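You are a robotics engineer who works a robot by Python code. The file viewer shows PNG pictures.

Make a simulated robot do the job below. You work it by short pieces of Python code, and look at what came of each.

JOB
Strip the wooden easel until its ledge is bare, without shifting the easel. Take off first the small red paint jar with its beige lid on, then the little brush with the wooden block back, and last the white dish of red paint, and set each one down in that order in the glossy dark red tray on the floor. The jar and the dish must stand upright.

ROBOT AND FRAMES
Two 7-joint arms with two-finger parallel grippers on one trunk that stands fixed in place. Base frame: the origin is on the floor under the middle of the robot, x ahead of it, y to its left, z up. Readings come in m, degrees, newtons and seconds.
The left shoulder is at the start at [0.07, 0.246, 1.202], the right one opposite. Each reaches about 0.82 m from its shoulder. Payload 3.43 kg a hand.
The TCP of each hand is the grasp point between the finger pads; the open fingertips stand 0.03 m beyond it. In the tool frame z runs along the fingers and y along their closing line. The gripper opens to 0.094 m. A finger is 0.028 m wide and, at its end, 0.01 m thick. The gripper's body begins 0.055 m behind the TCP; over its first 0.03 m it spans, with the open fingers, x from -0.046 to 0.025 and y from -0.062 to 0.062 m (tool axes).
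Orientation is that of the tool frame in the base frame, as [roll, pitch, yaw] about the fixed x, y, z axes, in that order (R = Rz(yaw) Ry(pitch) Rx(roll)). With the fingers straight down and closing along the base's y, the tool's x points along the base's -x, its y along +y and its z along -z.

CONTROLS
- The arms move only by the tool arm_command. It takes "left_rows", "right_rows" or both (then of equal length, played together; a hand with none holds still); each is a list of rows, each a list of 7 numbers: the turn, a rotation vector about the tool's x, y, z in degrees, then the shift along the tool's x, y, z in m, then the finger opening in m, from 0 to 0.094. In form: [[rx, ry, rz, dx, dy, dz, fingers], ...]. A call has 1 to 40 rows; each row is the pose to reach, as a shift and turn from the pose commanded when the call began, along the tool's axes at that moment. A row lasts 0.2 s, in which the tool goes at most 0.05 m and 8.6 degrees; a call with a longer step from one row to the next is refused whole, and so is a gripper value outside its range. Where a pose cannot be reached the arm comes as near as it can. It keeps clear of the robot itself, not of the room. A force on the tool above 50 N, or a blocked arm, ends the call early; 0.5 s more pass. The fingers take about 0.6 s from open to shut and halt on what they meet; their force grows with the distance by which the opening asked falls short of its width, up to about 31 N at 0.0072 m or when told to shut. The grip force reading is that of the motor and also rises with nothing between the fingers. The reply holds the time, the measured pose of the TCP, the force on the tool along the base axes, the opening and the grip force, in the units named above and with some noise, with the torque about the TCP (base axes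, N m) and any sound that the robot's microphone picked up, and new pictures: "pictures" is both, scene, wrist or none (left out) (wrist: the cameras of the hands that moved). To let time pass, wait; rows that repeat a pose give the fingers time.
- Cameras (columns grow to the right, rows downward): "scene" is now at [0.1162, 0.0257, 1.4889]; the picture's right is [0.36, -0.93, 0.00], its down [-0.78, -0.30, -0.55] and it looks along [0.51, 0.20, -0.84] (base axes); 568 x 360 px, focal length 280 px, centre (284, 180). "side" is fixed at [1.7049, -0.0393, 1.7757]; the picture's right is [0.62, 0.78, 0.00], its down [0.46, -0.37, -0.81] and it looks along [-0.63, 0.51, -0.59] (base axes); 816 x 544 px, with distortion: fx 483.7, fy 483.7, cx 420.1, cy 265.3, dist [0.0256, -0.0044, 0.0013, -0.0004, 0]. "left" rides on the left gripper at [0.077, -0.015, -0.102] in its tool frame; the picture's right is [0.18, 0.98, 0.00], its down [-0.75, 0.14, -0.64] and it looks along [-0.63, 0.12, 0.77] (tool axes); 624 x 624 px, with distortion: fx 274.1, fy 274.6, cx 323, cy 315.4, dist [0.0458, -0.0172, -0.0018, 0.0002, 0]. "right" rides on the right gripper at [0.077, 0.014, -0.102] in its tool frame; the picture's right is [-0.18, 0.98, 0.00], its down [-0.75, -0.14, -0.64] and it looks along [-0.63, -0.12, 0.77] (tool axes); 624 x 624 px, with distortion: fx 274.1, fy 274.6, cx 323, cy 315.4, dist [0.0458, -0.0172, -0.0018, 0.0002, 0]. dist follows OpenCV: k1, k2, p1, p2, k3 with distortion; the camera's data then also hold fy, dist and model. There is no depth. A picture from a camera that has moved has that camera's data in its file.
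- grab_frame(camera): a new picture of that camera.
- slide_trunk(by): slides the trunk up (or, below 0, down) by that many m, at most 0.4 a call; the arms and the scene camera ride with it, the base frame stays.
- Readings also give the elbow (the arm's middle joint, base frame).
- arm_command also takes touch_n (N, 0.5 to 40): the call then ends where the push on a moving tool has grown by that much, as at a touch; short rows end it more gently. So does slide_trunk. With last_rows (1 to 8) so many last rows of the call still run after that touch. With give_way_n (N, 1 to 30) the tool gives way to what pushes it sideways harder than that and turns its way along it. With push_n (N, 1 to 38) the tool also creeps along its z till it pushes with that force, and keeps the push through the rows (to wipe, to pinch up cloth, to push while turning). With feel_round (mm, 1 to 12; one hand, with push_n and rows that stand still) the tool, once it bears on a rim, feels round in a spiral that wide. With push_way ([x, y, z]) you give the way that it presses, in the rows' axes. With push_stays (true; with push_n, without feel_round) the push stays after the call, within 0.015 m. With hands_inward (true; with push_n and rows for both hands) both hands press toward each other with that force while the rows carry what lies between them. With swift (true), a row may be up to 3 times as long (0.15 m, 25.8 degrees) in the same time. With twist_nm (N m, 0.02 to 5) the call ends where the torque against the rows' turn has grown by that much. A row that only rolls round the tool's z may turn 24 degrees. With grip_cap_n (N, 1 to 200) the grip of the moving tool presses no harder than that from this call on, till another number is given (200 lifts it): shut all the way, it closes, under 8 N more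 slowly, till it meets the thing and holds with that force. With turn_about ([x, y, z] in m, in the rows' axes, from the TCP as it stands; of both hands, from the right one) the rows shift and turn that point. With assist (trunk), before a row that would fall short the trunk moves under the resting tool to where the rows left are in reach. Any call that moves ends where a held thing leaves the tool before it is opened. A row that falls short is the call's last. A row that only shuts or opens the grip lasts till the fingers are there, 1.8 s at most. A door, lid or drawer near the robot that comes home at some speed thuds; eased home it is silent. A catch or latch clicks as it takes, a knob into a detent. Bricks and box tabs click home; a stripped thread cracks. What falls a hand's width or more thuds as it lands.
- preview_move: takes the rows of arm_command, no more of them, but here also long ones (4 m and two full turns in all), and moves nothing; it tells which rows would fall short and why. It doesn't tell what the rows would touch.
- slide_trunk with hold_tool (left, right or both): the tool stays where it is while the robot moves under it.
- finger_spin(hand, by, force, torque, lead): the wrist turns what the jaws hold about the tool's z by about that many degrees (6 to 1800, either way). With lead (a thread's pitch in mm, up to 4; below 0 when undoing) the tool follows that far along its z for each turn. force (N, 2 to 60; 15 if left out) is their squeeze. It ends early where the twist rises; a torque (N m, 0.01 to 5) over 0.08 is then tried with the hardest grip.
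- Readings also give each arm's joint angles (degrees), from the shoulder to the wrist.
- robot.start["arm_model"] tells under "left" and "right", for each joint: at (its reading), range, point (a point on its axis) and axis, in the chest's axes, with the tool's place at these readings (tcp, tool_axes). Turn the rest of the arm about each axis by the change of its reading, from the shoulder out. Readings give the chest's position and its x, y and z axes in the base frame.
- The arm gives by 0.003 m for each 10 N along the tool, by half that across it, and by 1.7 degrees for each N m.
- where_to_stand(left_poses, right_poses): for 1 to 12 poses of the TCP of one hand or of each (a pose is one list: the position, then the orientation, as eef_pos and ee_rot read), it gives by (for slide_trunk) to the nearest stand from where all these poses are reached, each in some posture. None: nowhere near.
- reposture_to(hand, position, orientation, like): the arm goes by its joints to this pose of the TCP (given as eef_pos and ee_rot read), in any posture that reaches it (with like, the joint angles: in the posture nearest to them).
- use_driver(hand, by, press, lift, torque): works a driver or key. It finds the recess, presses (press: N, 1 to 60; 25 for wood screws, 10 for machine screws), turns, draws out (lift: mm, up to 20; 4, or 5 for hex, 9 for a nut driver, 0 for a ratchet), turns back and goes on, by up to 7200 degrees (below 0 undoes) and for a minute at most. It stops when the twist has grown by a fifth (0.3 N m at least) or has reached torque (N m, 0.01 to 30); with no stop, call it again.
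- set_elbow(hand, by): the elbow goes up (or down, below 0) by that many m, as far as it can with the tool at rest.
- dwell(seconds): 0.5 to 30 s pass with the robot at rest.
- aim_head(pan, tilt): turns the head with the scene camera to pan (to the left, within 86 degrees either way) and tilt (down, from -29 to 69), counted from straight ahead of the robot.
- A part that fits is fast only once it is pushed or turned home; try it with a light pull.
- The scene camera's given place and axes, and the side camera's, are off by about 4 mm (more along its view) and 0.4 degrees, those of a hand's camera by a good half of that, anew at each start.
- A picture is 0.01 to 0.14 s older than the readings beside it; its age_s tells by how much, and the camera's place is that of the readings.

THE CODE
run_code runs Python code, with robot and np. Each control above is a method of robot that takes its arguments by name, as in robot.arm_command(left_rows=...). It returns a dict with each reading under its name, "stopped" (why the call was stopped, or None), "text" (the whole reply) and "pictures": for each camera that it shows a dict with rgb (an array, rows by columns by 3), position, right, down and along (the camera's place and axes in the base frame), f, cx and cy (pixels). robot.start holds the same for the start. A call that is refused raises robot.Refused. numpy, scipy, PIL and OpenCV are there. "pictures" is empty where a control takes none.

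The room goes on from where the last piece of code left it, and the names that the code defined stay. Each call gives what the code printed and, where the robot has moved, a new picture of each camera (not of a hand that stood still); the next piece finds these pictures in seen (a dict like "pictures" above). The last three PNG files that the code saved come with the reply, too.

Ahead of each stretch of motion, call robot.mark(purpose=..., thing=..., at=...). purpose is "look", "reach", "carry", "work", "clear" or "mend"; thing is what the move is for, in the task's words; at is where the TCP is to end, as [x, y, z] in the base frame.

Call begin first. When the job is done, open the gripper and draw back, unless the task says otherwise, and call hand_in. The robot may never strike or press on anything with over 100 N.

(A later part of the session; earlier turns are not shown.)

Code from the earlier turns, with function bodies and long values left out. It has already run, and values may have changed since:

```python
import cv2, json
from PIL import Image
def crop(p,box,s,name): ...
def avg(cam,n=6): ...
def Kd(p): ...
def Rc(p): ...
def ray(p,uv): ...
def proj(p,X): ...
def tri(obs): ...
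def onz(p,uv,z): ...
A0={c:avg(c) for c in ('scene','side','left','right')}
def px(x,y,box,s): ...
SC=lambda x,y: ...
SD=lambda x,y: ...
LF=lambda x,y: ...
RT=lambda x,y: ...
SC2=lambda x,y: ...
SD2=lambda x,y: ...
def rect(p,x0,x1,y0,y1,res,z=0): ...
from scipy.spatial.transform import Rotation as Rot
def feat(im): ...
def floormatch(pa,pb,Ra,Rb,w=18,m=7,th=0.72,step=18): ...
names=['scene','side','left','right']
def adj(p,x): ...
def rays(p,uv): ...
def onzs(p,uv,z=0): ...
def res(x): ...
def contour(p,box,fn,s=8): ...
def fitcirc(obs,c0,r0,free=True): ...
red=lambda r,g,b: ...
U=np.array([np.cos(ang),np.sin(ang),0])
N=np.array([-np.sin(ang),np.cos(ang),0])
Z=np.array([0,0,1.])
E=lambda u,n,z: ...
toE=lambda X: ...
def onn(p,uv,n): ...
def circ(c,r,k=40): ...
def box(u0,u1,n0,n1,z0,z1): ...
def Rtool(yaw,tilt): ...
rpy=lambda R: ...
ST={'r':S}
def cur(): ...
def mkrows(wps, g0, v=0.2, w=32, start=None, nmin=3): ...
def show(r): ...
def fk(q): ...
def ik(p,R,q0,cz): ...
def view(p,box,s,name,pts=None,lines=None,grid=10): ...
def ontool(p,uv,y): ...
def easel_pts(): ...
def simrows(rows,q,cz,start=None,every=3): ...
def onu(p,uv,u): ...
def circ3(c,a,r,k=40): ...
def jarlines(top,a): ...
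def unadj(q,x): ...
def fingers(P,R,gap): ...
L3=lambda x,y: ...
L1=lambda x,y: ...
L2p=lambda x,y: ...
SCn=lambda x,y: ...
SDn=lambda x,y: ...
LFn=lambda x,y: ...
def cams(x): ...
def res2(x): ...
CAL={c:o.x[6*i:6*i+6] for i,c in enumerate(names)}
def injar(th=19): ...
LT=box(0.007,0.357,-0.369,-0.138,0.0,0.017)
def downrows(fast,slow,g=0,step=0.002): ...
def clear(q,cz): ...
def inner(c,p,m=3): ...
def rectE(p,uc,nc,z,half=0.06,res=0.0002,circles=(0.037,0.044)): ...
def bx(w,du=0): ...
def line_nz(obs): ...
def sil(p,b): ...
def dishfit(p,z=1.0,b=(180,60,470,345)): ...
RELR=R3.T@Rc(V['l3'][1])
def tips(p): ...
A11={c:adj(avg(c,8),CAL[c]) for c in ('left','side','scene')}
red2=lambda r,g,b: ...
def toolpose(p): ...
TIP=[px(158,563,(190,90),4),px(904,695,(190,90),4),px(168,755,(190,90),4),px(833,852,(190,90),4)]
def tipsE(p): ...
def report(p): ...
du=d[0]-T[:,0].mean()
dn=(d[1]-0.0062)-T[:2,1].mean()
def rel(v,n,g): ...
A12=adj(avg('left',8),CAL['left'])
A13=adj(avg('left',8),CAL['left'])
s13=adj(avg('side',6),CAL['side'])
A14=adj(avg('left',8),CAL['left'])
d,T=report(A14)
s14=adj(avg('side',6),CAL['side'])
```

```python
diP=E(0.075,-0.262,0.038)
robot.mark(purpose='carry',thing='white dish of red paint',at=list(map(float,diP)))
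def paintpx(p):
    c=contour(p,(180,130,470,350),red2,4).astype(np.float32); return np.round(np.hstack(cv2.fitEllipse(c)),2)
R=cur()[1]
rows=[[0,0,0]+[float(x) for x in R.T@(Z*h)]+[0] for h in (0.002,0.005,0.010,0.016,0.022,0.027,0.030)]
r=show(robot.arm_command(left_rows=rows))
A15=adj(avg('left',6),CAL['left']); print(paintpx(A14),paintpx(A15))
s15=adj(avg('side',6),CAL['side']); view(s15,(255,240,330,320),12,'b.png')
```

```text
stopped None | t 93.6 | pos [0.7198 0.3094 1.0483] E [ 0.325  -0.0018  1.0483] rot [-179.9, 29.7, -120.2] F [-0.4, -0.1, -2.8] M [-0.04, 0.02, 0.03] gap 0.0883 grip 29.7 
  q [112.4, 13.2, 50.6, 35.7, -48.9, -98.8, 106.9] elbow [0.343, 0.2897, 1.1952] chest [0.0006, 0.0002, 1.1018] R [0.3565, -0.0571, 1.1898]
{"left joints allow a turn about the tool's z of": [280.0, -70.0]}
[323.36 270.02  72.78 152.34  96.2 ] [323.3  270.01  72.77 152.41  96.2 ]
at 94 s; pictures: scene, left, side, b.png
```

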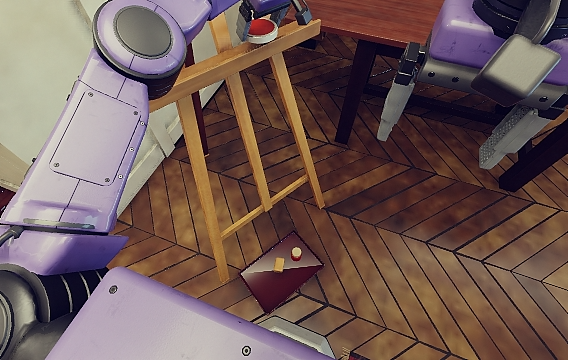

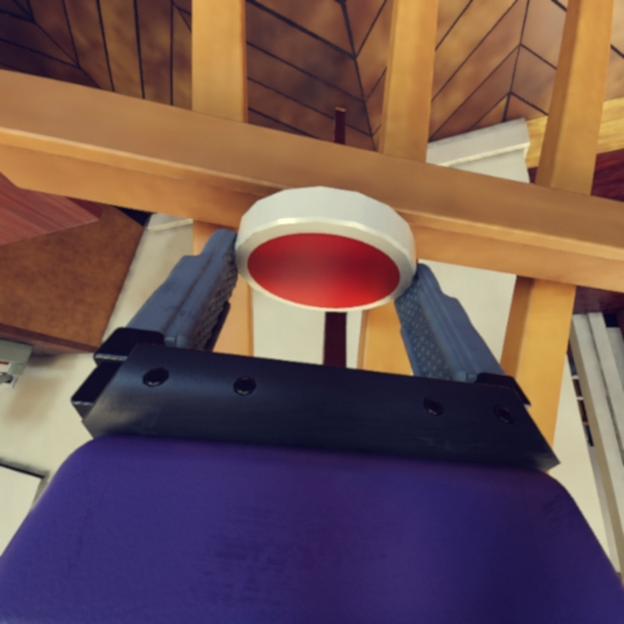

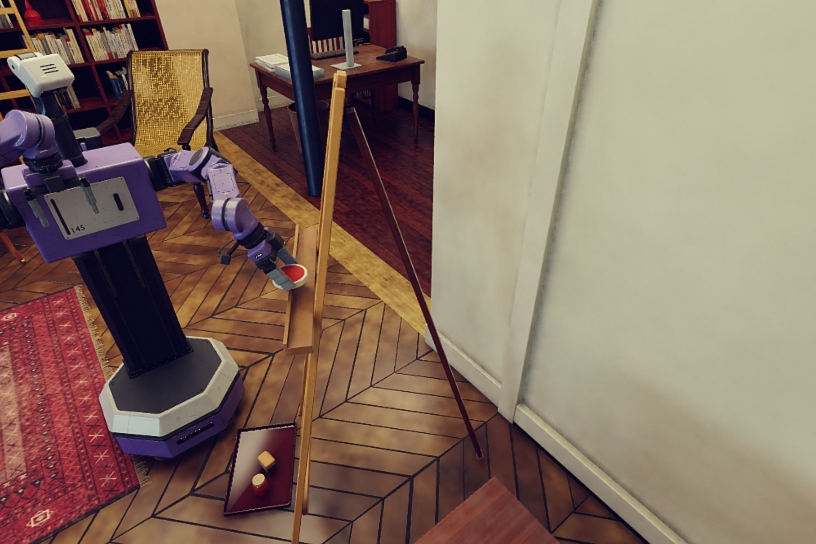

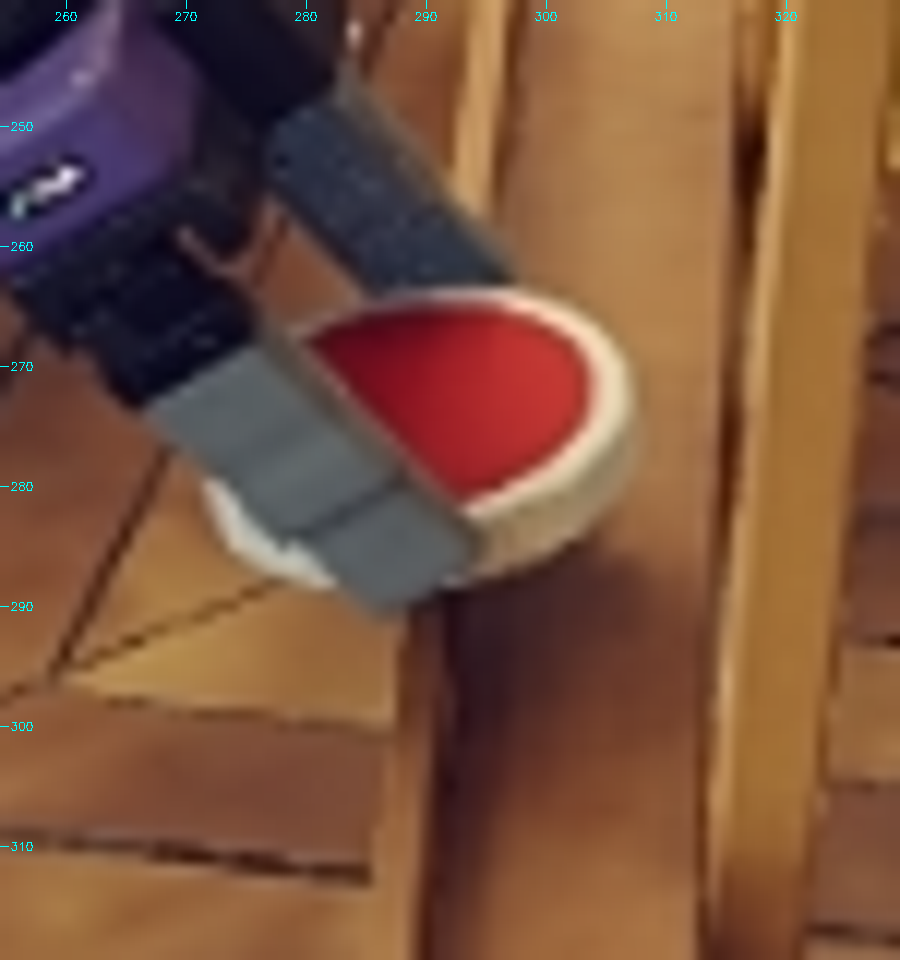

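```python
A16={c:adj(avg(c,6),CAL[c]) for c in ('side','scene','right')}
print('brush',toE(onz(A16['side'],(265.5,457.5),0.052)),'jar',toE(onz(A16['side'],(258.5,479.5),0.077)))
for a,b,c in (((274,319),(220,404),(303,72)),):
    pass
view(A16['side'],(90,325,310,530),5,'a.png',grid=20,lines=[[np.array([x,y,z]) for x,y in ((0.225,-0.1),(0.225,0.1),(0.1,0.235),(-0.1,0.235))] for z in (0.03,0.16)])
q0=np.array(ST['r']['left_joint angles'])
for yaw,(u,n) in ((10,(0.072,-0.228)),(-5,(0.07,-0.24)),(25,(0.075,-0.22))):
    diP=E(u,n,0.038)
    wps=[(E(0.31,-0.07,1.052),Rtool(57,30),0),(E(0.27,-0.15,1.01),Rtool(48,30),0),(E(0.17,-0.215,0.78),Rtool((48+yaw)/2,30),0),(diP+[0,0,0.44],Rtool(yaw,30),0)]
    rows=mkrows(wps+[(diP+[0,0,0.39],Rtool(yaw,30),0)],0,v=0.13,w=18); print(yaw,len(rows),robot.preview_move(left_rows=rows)['text'])
    simrows(rows,q0,1.102,every=10)
```

```text
brush [ 0.1814 -0.2357  0.052 ] jar [ 0.2856 -0.2447  0.077 ]
10 33 every row is in reach
0 [ 0.324 -0.008  1.049] [114.  14.  50.  38. -49. -99. 108.] 0.0 ('easel 0.216 righthand 0.284', array([0.34, 0.29, 1.2 ]))
10 [ 0.231 -0.177  0.946] [129.  31.  45. 107. -69. -83. 133.] 0.0 ('easel 0.281 righthand 0.195', array([0.28, 0.38, 1.25]))
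20 [ 0.138 -0.226  0.7  ] [ 100.   32.   34.  117. -123.  -68.  152.] 0.0 ('easel 0.193 righthand 0.323', array([0.32, 0.39, 1.12]))
30 [ 0.072 -0.228  0.452] [  58.   20.   30.   74. -163.  -49.  163.] 0.0 ('easel 0.206 righthand 0.365', array([0.29, 0.33, 0.93]))
32 [ 0.072 -0.228  0.428] [  54.   17.   30.   66. -164.  -46.  163.] 0.0 ('easel 0.225 righthand 0.366', array([0.28, 0.32, 0.92]))
-5 33 left hand would fall short: row 28, 29, 30, 31, 32, 33 (row 28: joint 5, 7 at its end (1 is at the shoulder); short by 0.01 m and 1.0 degrees; another posture of the arm reaches the last pose; with assist the robot looks for a place from which the rows are in reach)
0 [ 0.324 -0.008  1.049] [114.  14.  50.  38. -49. -99. 108.] 0.0 ('easel 0.216 righthand 0.284', array([0.34, 0.29, 1.2 ]))
10 [ 0.231 -0.177  0.946] [129.  32.  46. 107. -71. -82. 131.] 0.0 ('easel 0.281 righthand 0.196', array([0.28, 0.38, 1.25]))
20 [ 0.137 -0.228  0.7  ] [  99.   36.   34.  118. -131.  -64.  142.] 0.0 ('easel 0.185 righthand 0.337', array([0.31, 0.4 , 1.12]))
30 [ 0.07  -0.24   0.452] [  64.    7.   11.   75. -164.  -47.  172.] 12.0 ('easel 0.236 righthand 0.333', array([0.32, 0.27, 0.95]))
32 [ 0.07  -0.24   0.428] [  59.    5.   10.   67. -164.  -44.  172.] 13.1 ('easel 0.252 righthand 0.339', array([0.3 , 0.26, 0.93]))
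25 33 every row is in reach
0 [ 0.324 -0.008  1.049] [114.  14.  50.  38. -49. -99. 108.] 0.0 ('easel 0.216 righthand 0.284', array([0.34, 0.29, 1.2 ]))
10 [ 0.231 -0.177  0.947] [129.  30.  45. 106. -68. -84. 135.] 0.0 ('easel 0.281 righthand 0.195', array([0.28, 0.37, 1.25]))
20 [ 0.14  -0.224  0.701] [ 101.   27.   33.  114. -115.  -70.  160.] 0.0 ('easel 0.203 righthand 0.308', array([0.33, 0.36, 1.13]))
30 [ 0.075 -0.22   0.452] [  59.   16.   29.   71. -148.  -52.  169.] 0.0 ('easel 0.216 righthand 0.357', array([0.3 , 0.31, 0.93]))
32 [ 0.075 -0.22   0.428] [  54.   13.   29.   63. -148.  -48.  168.] 0.0 ('easel 0.236 righthand 0.359', array([0.29, 0.3 , 0.91]))
at 94 s; pictures: scene, side, a.png
```

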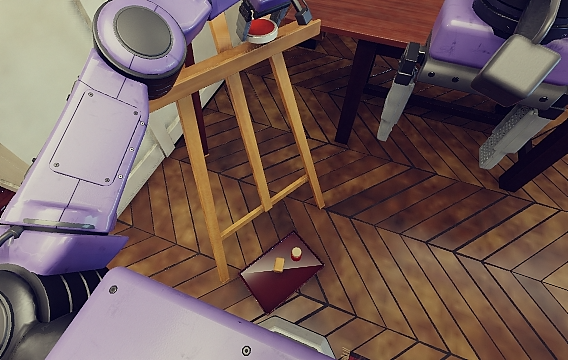

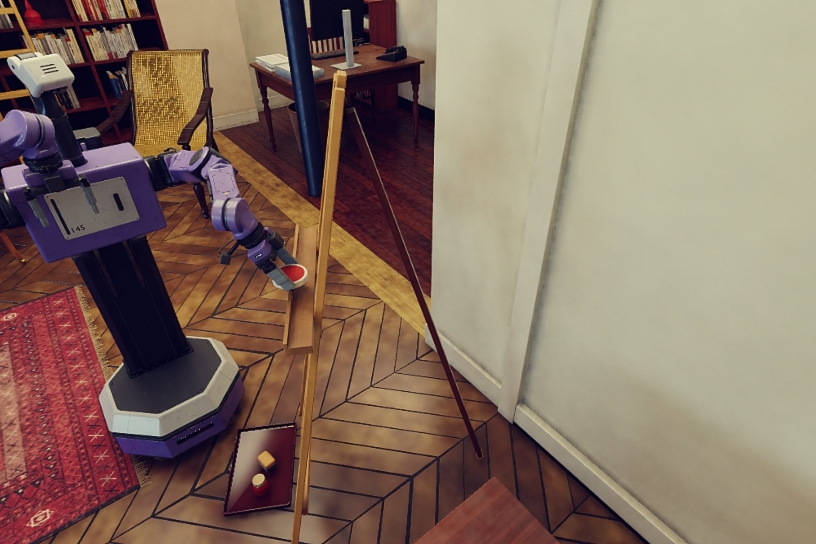

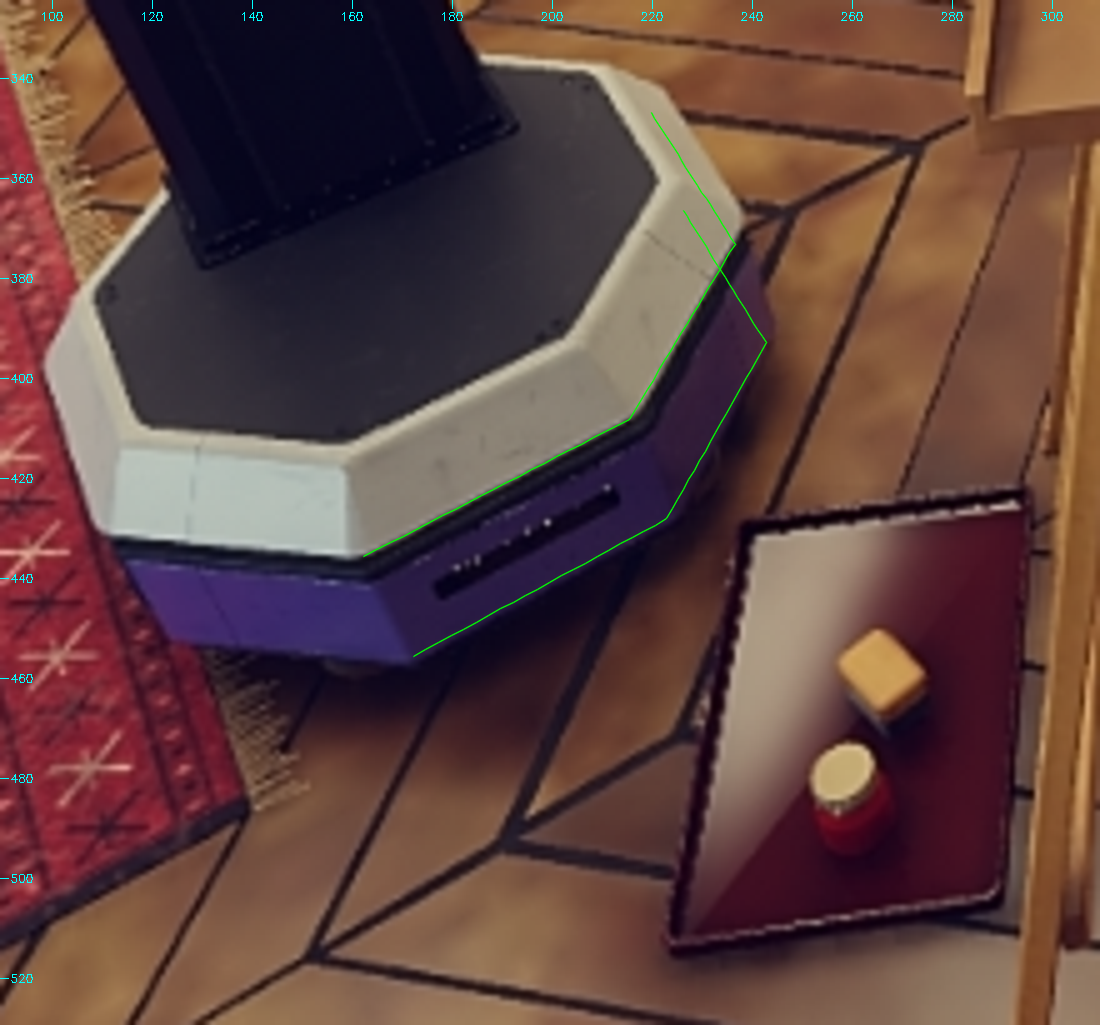

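```python
def simend(rows,q,cz):
    p0,R0=cur(); qs=[]
    for a in rows:
        q,e=ik(p0+R0@np.array(a[3:6]),R0@Rot.from_rotvec(a[:3],degrees=True).as_matrix(),q,cz); qs.append(q)
    return np.array(qs)
def diwps(yaw,diP,dz): return [(E(0.31,-0.07,1.052),Rtool(57,30),0),(E(0.275,-0.15,1.015),Rtool(49,30),0),(E(0.19,-0.21,(1.015+dz+0.08)/2+0.03),Rtool((49+yaw)/2,30),0),(diP+[0,0,dz+0.04],Rtool(yaw,30),0)]
for dz in (0.4,0.5,0.56,0.62):
  for yaw in (10,17):
    diP=E(0.073,-0.222,0.038)
    rows=mkrows(diwps(yaw,diP,dz)+[(diP+[0,0,dz-0.005],Rtool(yaw,30),0)],0,v=0.2,w=30); qs=simend(rows,q0,1.102)
    print(dz,yaw,qs[-1].round(0),qs[:,6].max().round(0),[clear(qs[-3],cz)[0][6:11] for cz in np.linspace(1.1,1.102-dz,7)],clear(qs[-1],1.102-dz))
```

```text
0.4 10 [  55.   18.   29.   67. -164.  -45.  164.] 164.0 ['0.193', '0.204', '0.233', '0.234', '0.218', '0.202', '0.186'] ('easel 0.190 righthand 0.365', array([0.29, 0.32, 0.52]))
0.4 17 [  55.   16.   30.   66. -157.  -48.  165.] 165.0 ['0.197', '0.208', '0.237', '0.239', '0.223', '0.207', '0.190'] ('easel 0.196 righthand 0.363', array([0.29, 0.31, 0.52]))
0.5 10 [  72.   30.   31.   96. -158.  -57.  157.] 157.0 ['0.159', '0.154', '0.177', '0.224', '0.201', '0.179', '0.156'] ('easel 0.154 righthand 0.369', array([0.31, 0.38, 0.5 ]))
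0.5 17 [  72.   28.   30.   95. -152.  -60.  163.] 163.0 ['0.160', '0.155', '0.178', '0.224', '0.201', '0.178', '0.155'] ('easel 0.155 righthand 0.364', array([0.31, 0.37, 0.5 ]))
0.56 10 [  82.   37.   30.  109. -154.  -61.  152.] 152.0 ['0.168', '0.150', '0.164', '0.219', '0.201', '0.176', '0.150'] ('easel 0.143 righthand 0.374', array([0.3 , 0.41, 0.48]))
0.56 17 [  82.   34.   30.  108. -148.  -64.  159.] 159.0 ['0.167', '0.146', '0.160', '0.215', '0.199', '0.173', '0.148'] ('easel 0.142 righthand 0.369', array([0.31, 0.39, 0.48]))
0.62 10 [  91.   44.   30.  120. -148.  -65.  146.] 146.0 ['0.186', '0.164', '0.169', '0.221', '0.208', '0.180', '0.152'] ('easel 0.140 righthand 0.379', array([0.29, 0.44, 0.46]))
0.62 17 [  92.   40.   29.  120. -142.  -68.  155.] 155.0 ['0.185', '0.155', '0.159', '0.211', '0.206', '0.177', '0.149'] ('easel 0.138 righthand 0.375', array([0.3 , 0.42, 0.46]))
at 94 s; pictures: none, as the robot has not moved
```

```python
dz=0.52; yaw=15; diP=E(0.072,-0.235,0.038)
robot.mark(purpose='carry',thing='white dish of red paint',at=list(map(float,diP)))
st=(cur()[0],Rtool(59.85,29.9))
rows=mkrows(diwps(yaw,diP,dz),0,v=0.11,w=16,start=st)
pv=robot.preview_move(left_rows=mkrows(diwps(yaw,diP,dz)+[(diP+[0,0,dz-0.01],Rtool(yaw,30),0)],0,v=0.11,w=16,start=st))['text']; print(len(rows),pv)
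if pv.startswith('every'):
    r=show(robot.arm_command(left_rows=rows))
    q=np.array(r['left_joint angles'])
    for cz in np.linspace(1.1,1.102-dz,8): print(round(cz,2),clear(q,cz))
    print(paintpx(avg('left',4)))
```

```text
32 every row is in reach
stopped None | t 100.5 | pos [0.3845 0.2334 0.5988] E [ 0.0734 -0.2361  0.5988] rot [179.9, 29.7, -164.9] F [-0.1, 0.9, -3.7] M [-0.02, 0.01, 0.01] gap 0.0883 grip 30.7 
  q [80.9, 34.3, 31.8, 109.8, -147.2, -66.8, 157.4] elbow [0.3089, 0.3969, 1.0394] chest [0.0002, 0.0008, 1.1033] R [0.3561, -0.0571, 1.1899]
{"left joints allow a turn about the tool's z of": [360.0, -80.0]}
1.1 ('easel 0.160 righthand 0.370', array([0.31, 0.4 , 1.04]))
1.03 ('easel 0.152 righthand 0.370', array([0.31, 0.4 , 0.96]))
0.95 ('easel 0.161 righthand 0.370', array([0.31, 0.4 , 0.89]))
0.88 ('easel 0.200 righthand 0.370', array([0.31, 0.4 , 0.81]))
0.8 ('easel 0.216 righthand 0.370', array([0.31, 0.4 , 0.74]))
0.73 ('easel 0.195 righthand 0.370', array([0.31, 0.4 , 0.67]))
0.66 ('easel 0.175 righthand 0.370', array([0.31, 0.4 , 0.59]))
0.58 ('easel 0.154 righthand 0.370', array([0.31, 0.4 , 0.52]))
[323.05 270.02  72.84 151.87  96.01]
at 100 s; pictures: scene, left, side
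```

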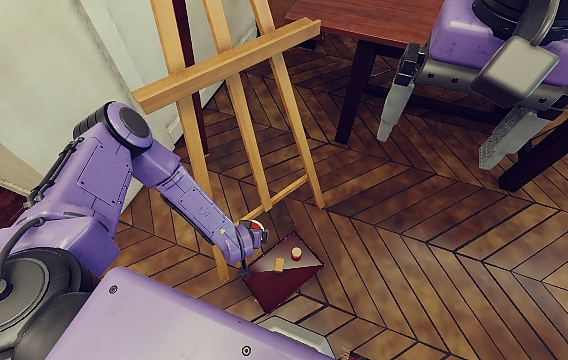

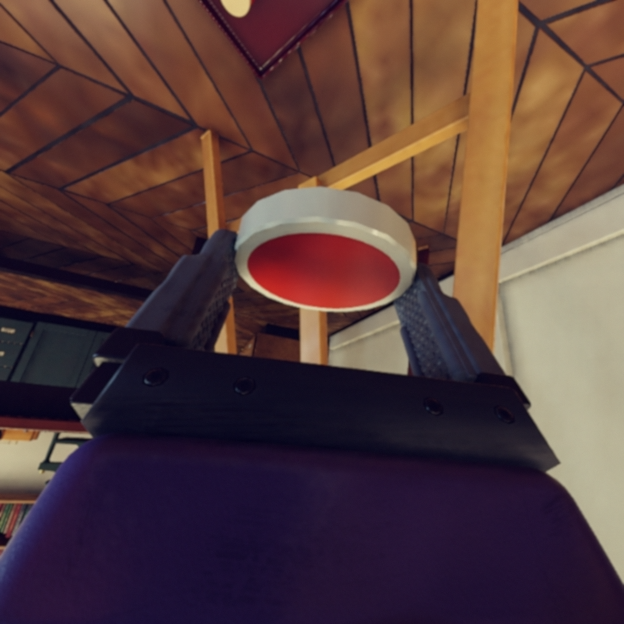

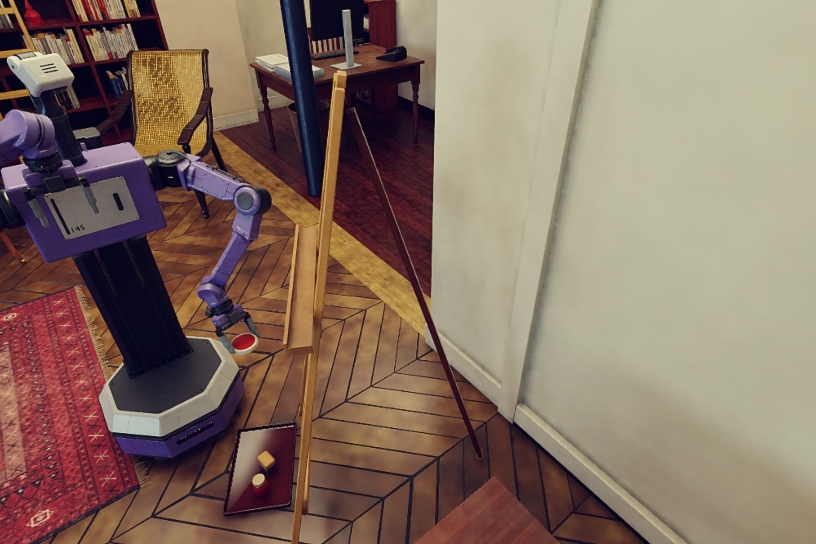

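```python
for by in (-0.26,-0.26):
    if r['stopped'] is None: r=show(robot.slide_trunk(by=by))
A17={c:adj(avg(c,4),CAL[c]) for c in ('left','side','scene','right')}
print(paintpx(A17['left']))
print(robot.preview_move(left_rows=downrows(0.03,0.022))['text'])
p,R=cur(); dc=p+0.009*np.array([np.cos(np.radians(15)),np.sin(np.radians(15)),0]); dc[2]=0.004
view(A17['side'],(195,380,325,530),7,'a.png',lines=[circ(dc,0.045)])
view(A17['right'],(330,20,530,250),5,'b.png',lines=[circ(dc,0.045)],grid=20)
```

```text
stopped None | t 104.1 | pos [0.3838 0.2331 0.3384] E [ 0.073  -0.2367  0.3384] rot [179.9, 29.7, -164.9] F [-0.1, 0.7, -2.6] M [0.0, 0.05, 0.03] gap 0.0883 grip 30.1 
  q [81.1, 34.6, 31.8, 110.1, -147.2, -67.0, 157.4] elbow [0.3095, 0.3973, 0.7806] chest [0.0002, 0.0002, 0.8432] R [0.3557, -0.0586, 0.9315]
stopped None | t 107.9 | pos [0.3836 0.2325 0.0776] E [ 0.0731 -0.2373  0.0776] rot [179.9, 29.7, -164.9] F [0.2, 0.3, -3.7] M [-0.04, -0.01, 0.0] gap 0.0883 grip 30.9 
  q [80.9, 34.4, 31.7, 109.8, -147.3, -66.8, 157.4] elbow [0.3141, 0.3957, 0.5193] chest [-0.0002, 0.0019, 0.5835] R [0.3554, -0.059, 0.6718]
[322.79 269.81  72.24 151.53  95.91]
every row is in reach
at 108 s; pictures: scene, right, left, side, a.png, b.png
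```

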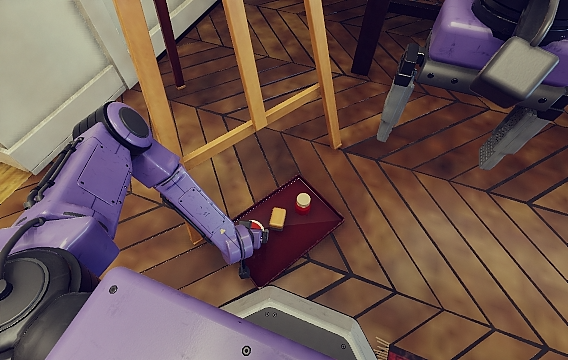

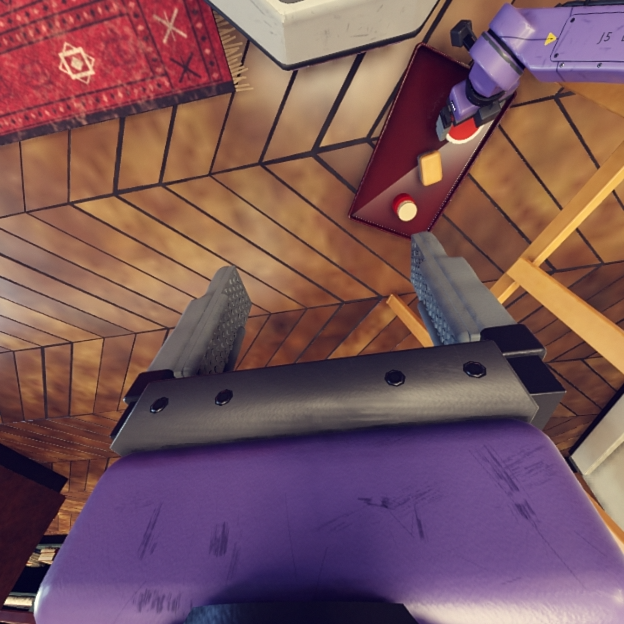

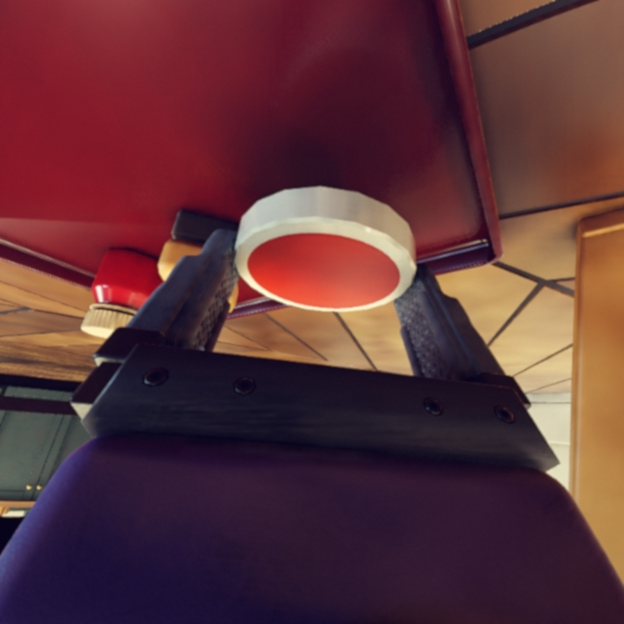

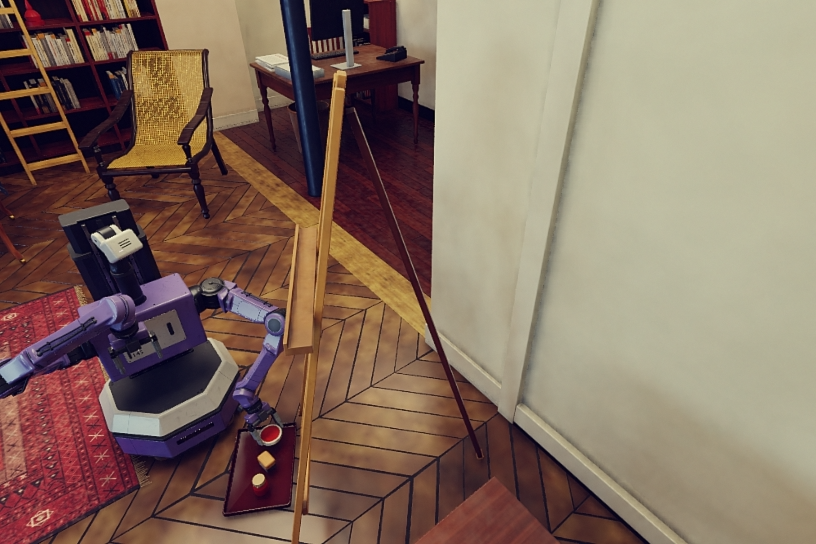

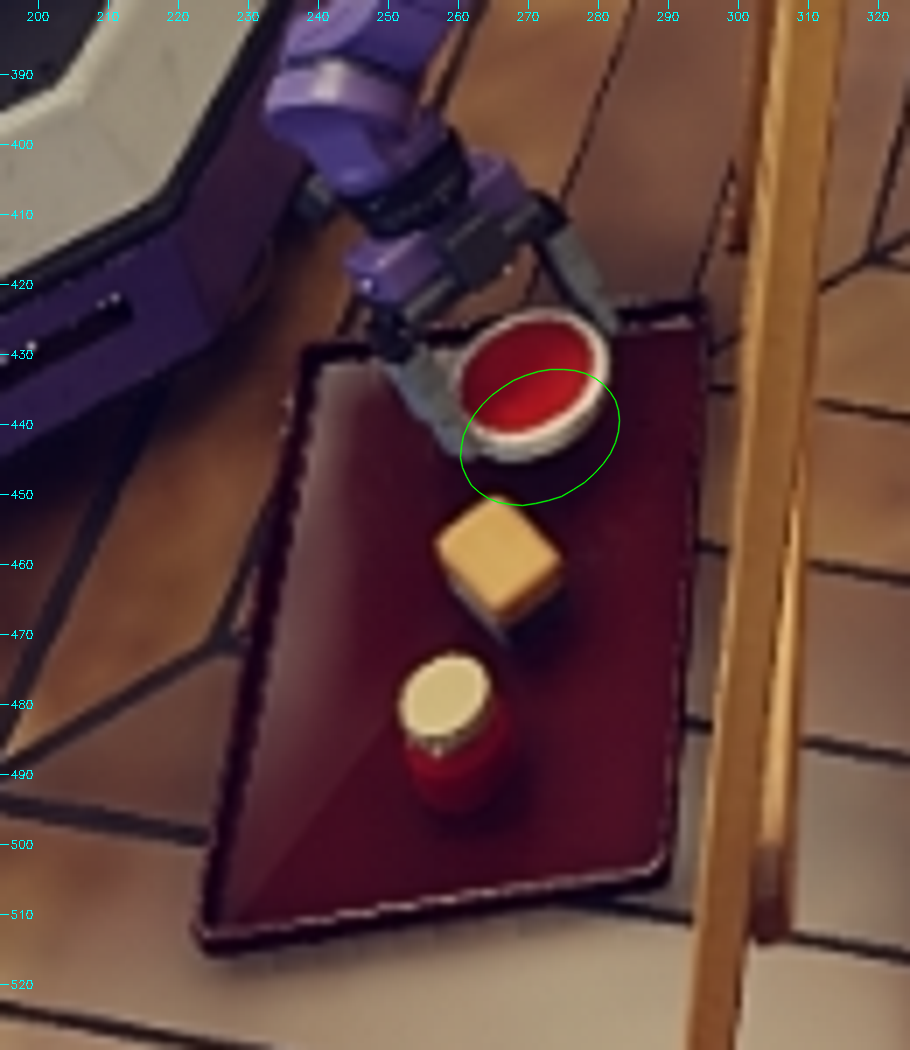

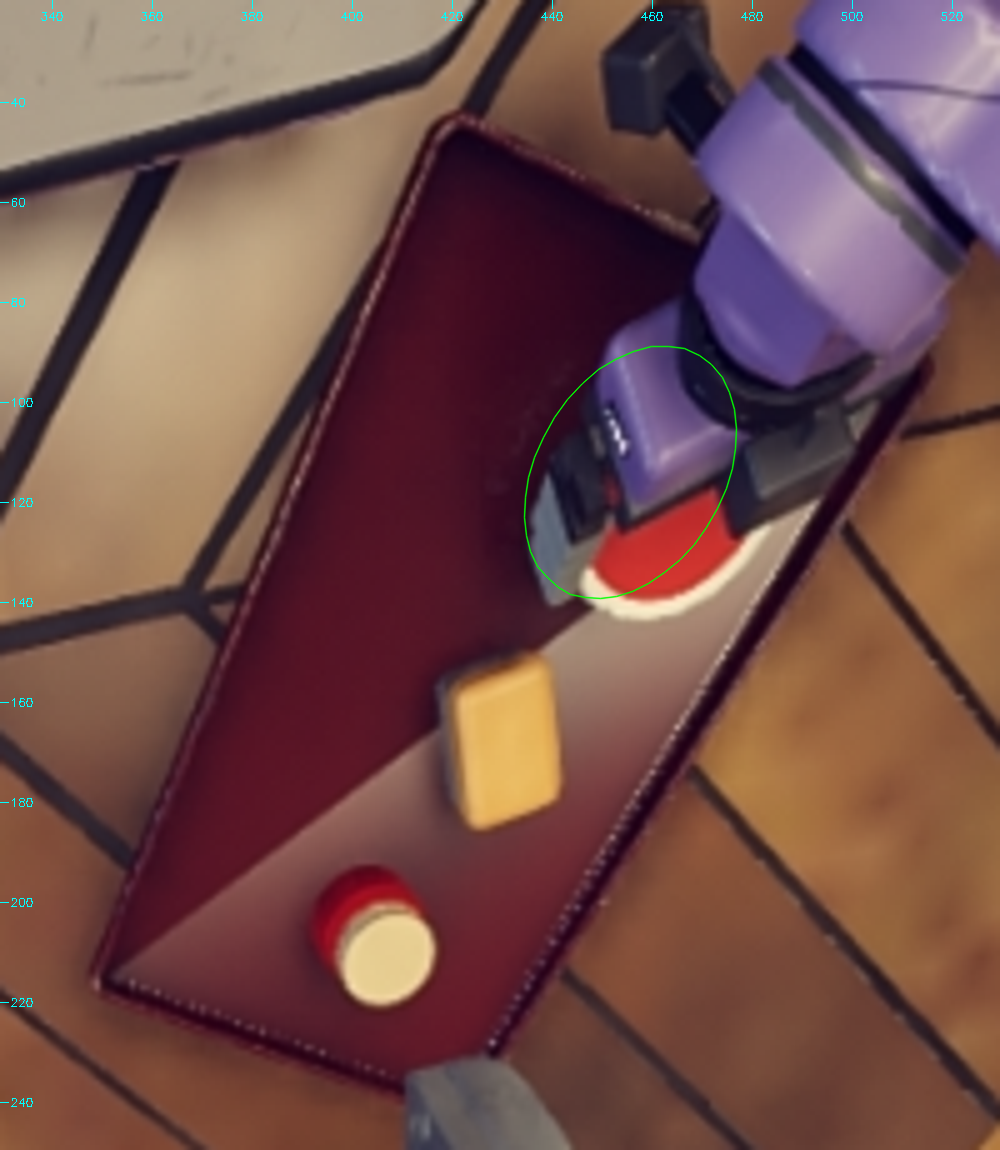

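```python
r=show(robot.arm_command(left_rows=downrows(0.03,0.018),touch_n=3.5))
print(paintpx(avg('left',4)))
```

```text
stopped stopped in row 13 (left hand): the force on the tool changed by as much as was asked; the commanded pose now lies on the row's line, as far along as the tool got | t 111.1 | pos [0.3834 0.2319 0.0372] E [ 0.0732 -0.238   0.0372] rot [179.9, 29.7, -164.8] F [-0.2, -0.3, -1.8] M [0.01, 0.01, -0.03] gap 0.0883 grip 30.6 
  q [74.2, 30.8, 32.7, 101.4, -150.4, -63.9, 159.0] elbow [0.3104, 0.3824, 0.4905] chest [-0.0002, 0.0019, 0.5835] R [0.356, -0.0579, 0.6699]
{"left joints allow a turn about the tool's z of": [360.0, -60.0], 'stopped in row 13 (left hand)': "the force on the tool changed by as much as was asked; the commanded pose now lies on the row's line, as far along as the tool got"}
[322.52 269.68  71.73 151.4   95.83]
at 111 s; pictures: scene, left, side
```

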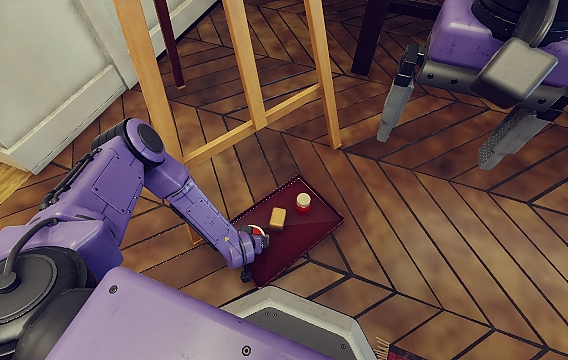

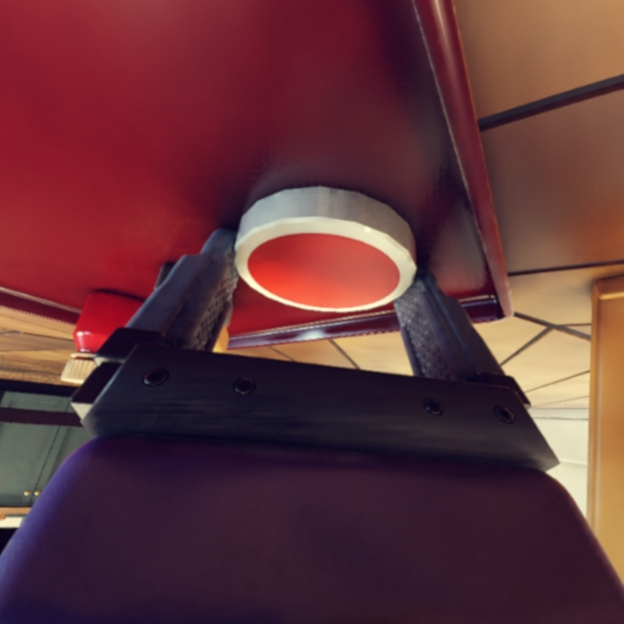

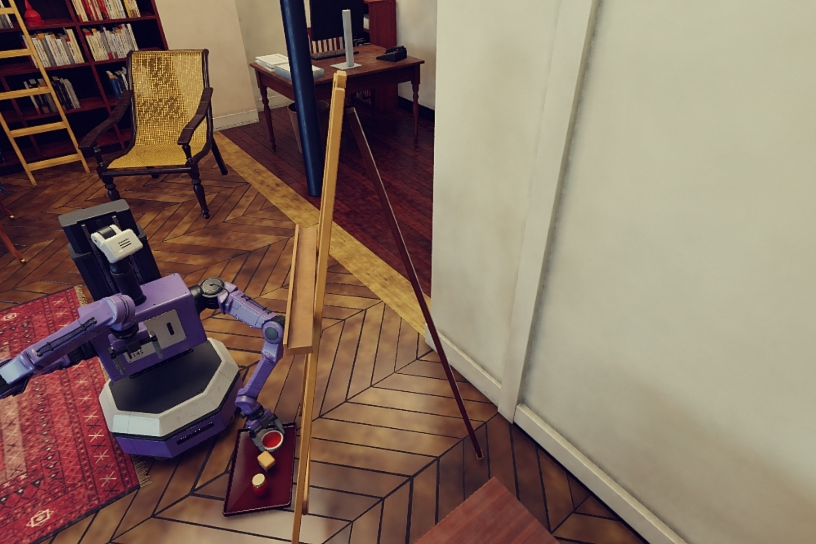

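```python
p,R=cur()
robot.mark(purpose='clear',thing='white dish of red paint',at=list(map(float,p+[0,0,0.14])))
rows=[[0,0,0,0,0,0,g] for g in (0.087,0.094,0.094,0.094)]+[[0,0,0]+[float(x) for x in R.T@(Z*h)]+[0.094] for h in (0.004,0.012,0.026,0.048,0.076,0.104,0.127,0.14)]
pv=robot.preview_move(left_rows=rows)['text']; print(pv)
r=show(robot.arm_command(left_rows=rows[:3]))
if pv.startswith('every') and r['left_finger_gap']>0.092: r=show(robot.arm_command(left_rows=rows[4:]))
print(clear(np.array(r['left_joint angles']),0.5835))
A18={c:adj(avg(c,6),CAL[c]) for c in names}
view(A18['side'],(195,380,325,530),7,'a.png',lines=LT)
view(A18['right'],(330,20,530,250),5,'b.png',grid=20)
dd=np.abs(A18['side']['rgb'].astype(int)-A0['side']['rgb'].astype(int)); Image.fromarray(np.clip(dd*4,0,255).astype(np.uint8)).save('c.png')
```

```text
every row is in reach
stopped None | t 111.8 | pos [0.3836 0.2319 0.0371] E [ 0.0734 -0.2379  0.0371] rot [179.9, 29.7, -164.8] F [-0.8, -1.2, 0.5] M [0.02, -0.01, -0.01] gap 0.0939 grip 0.0 
  q [74.2, 30.8, 32.7, 101.3, -150.4, -63.8, 159.0] elbow [0.3104, 0.3824, 0.4905] chest [-0.0003, 0.0018, 0.5836] R [0.3559, -0.0579, 0.6699]
{'left_mean force': [-0.04, 0.14, -1.03], 'right_mean force': [-0.09, 0.04, 0.22], "left joints allow a turn about the tool's z of": [360.0, -60.0]}
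stopped None | t 113.9 | pos [0.3843 0.2325 0.1779] E [ 0.0737 -0.237   0.1779] rot [179.8, 29.7, -165.0] F [0.3, 0.1, 0.2] M [-0.01, 0.0, 0.0] gap 0.0939 grip 0.0 
  q [98.3, 43.3, 29.7, 127.9, -137.5, -72.0, 150.8] elbow [0.2923, 0.4339, 0.5891] chest [-0.0003, 0.0018, 0.5835] R [0.3559, -0.0578, 0.6699]
{"left joints allow a turn about the tool's z of": [170.0, -40.0]}
('easel 0.180 righthand 0.362', array([0.29, 0.43, 0.59]))
at 114 s; pictures: scene, left, side, a.png, b.png, c.png
```

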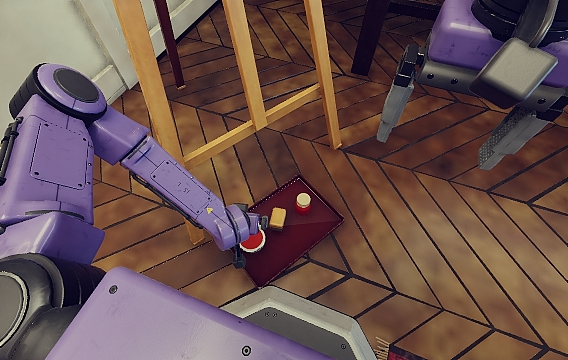

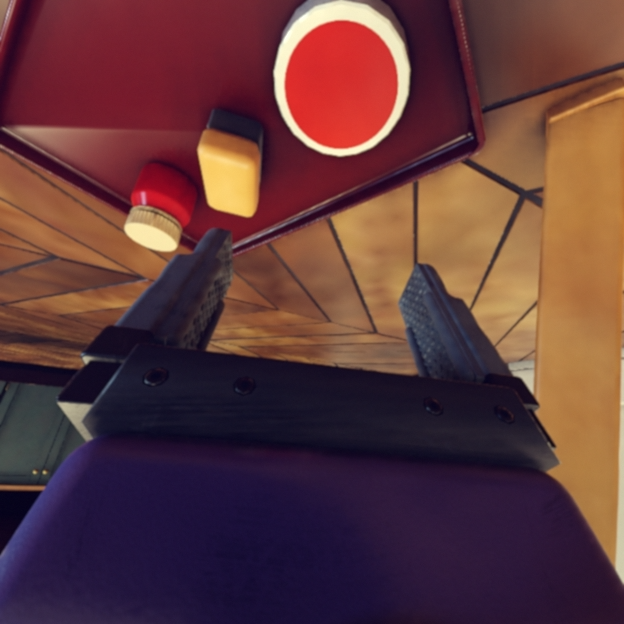

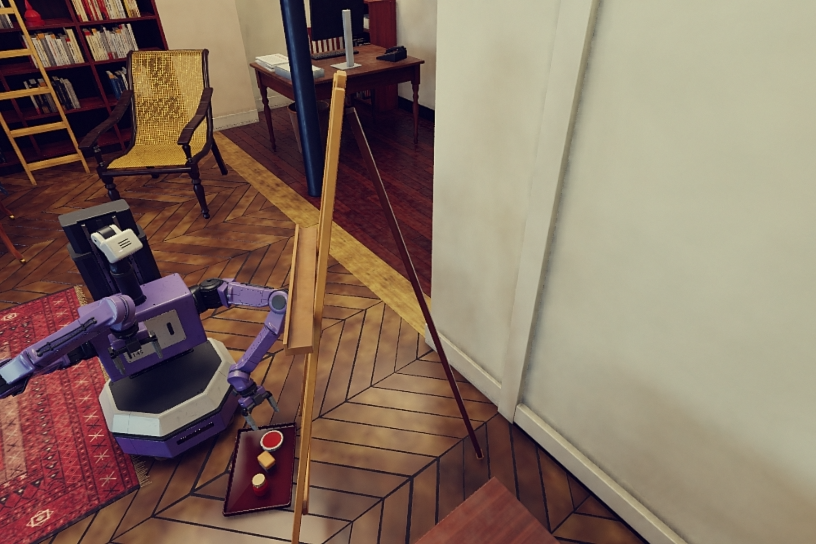

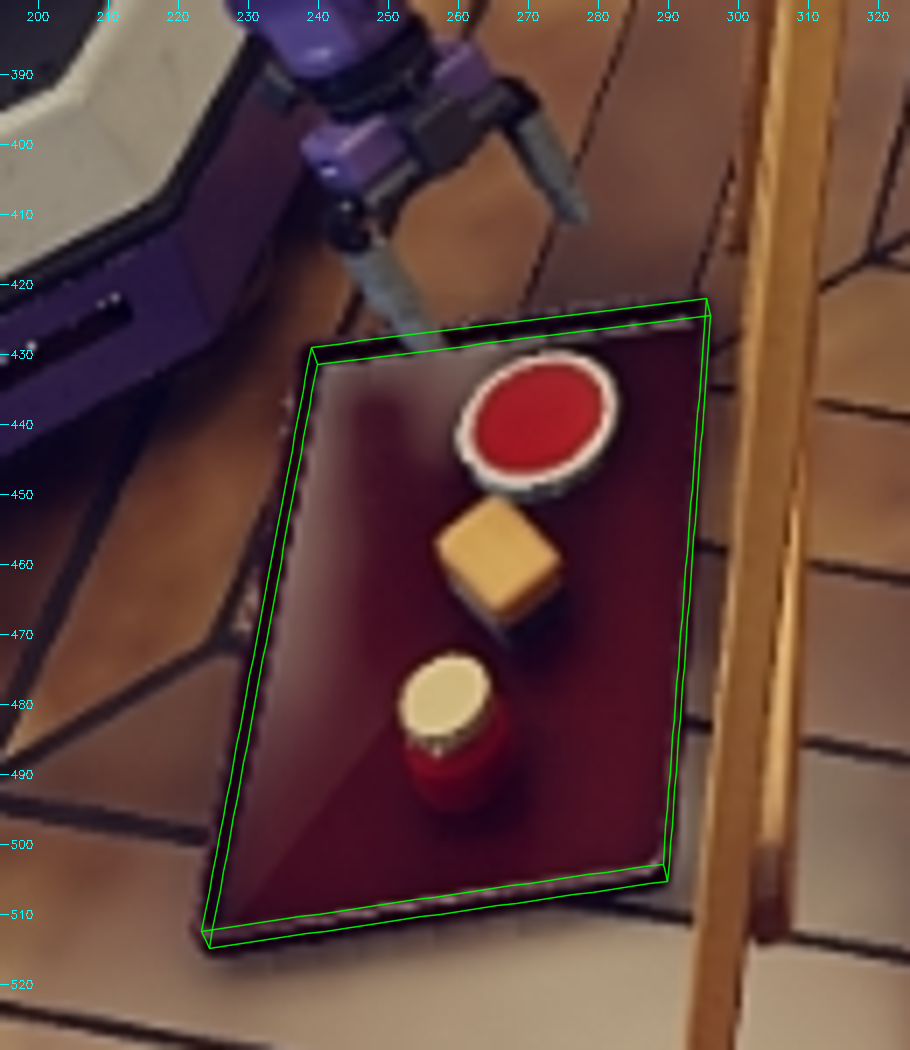

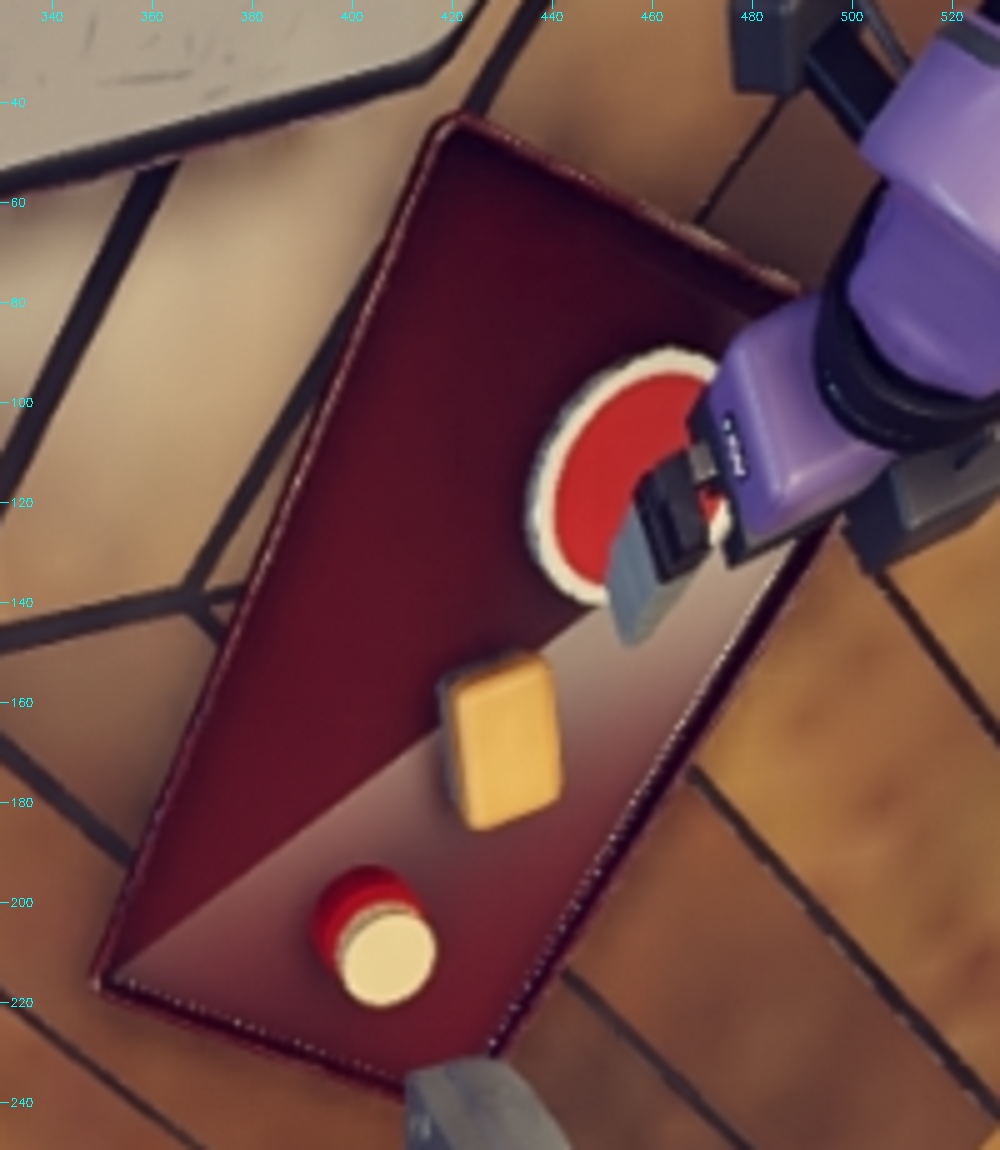

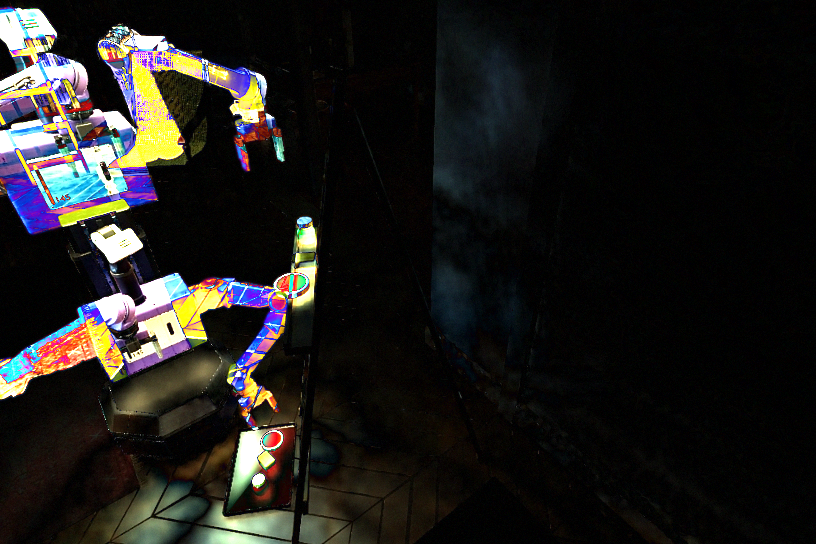

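Request:
hand_in()

```text
Handed in.
```

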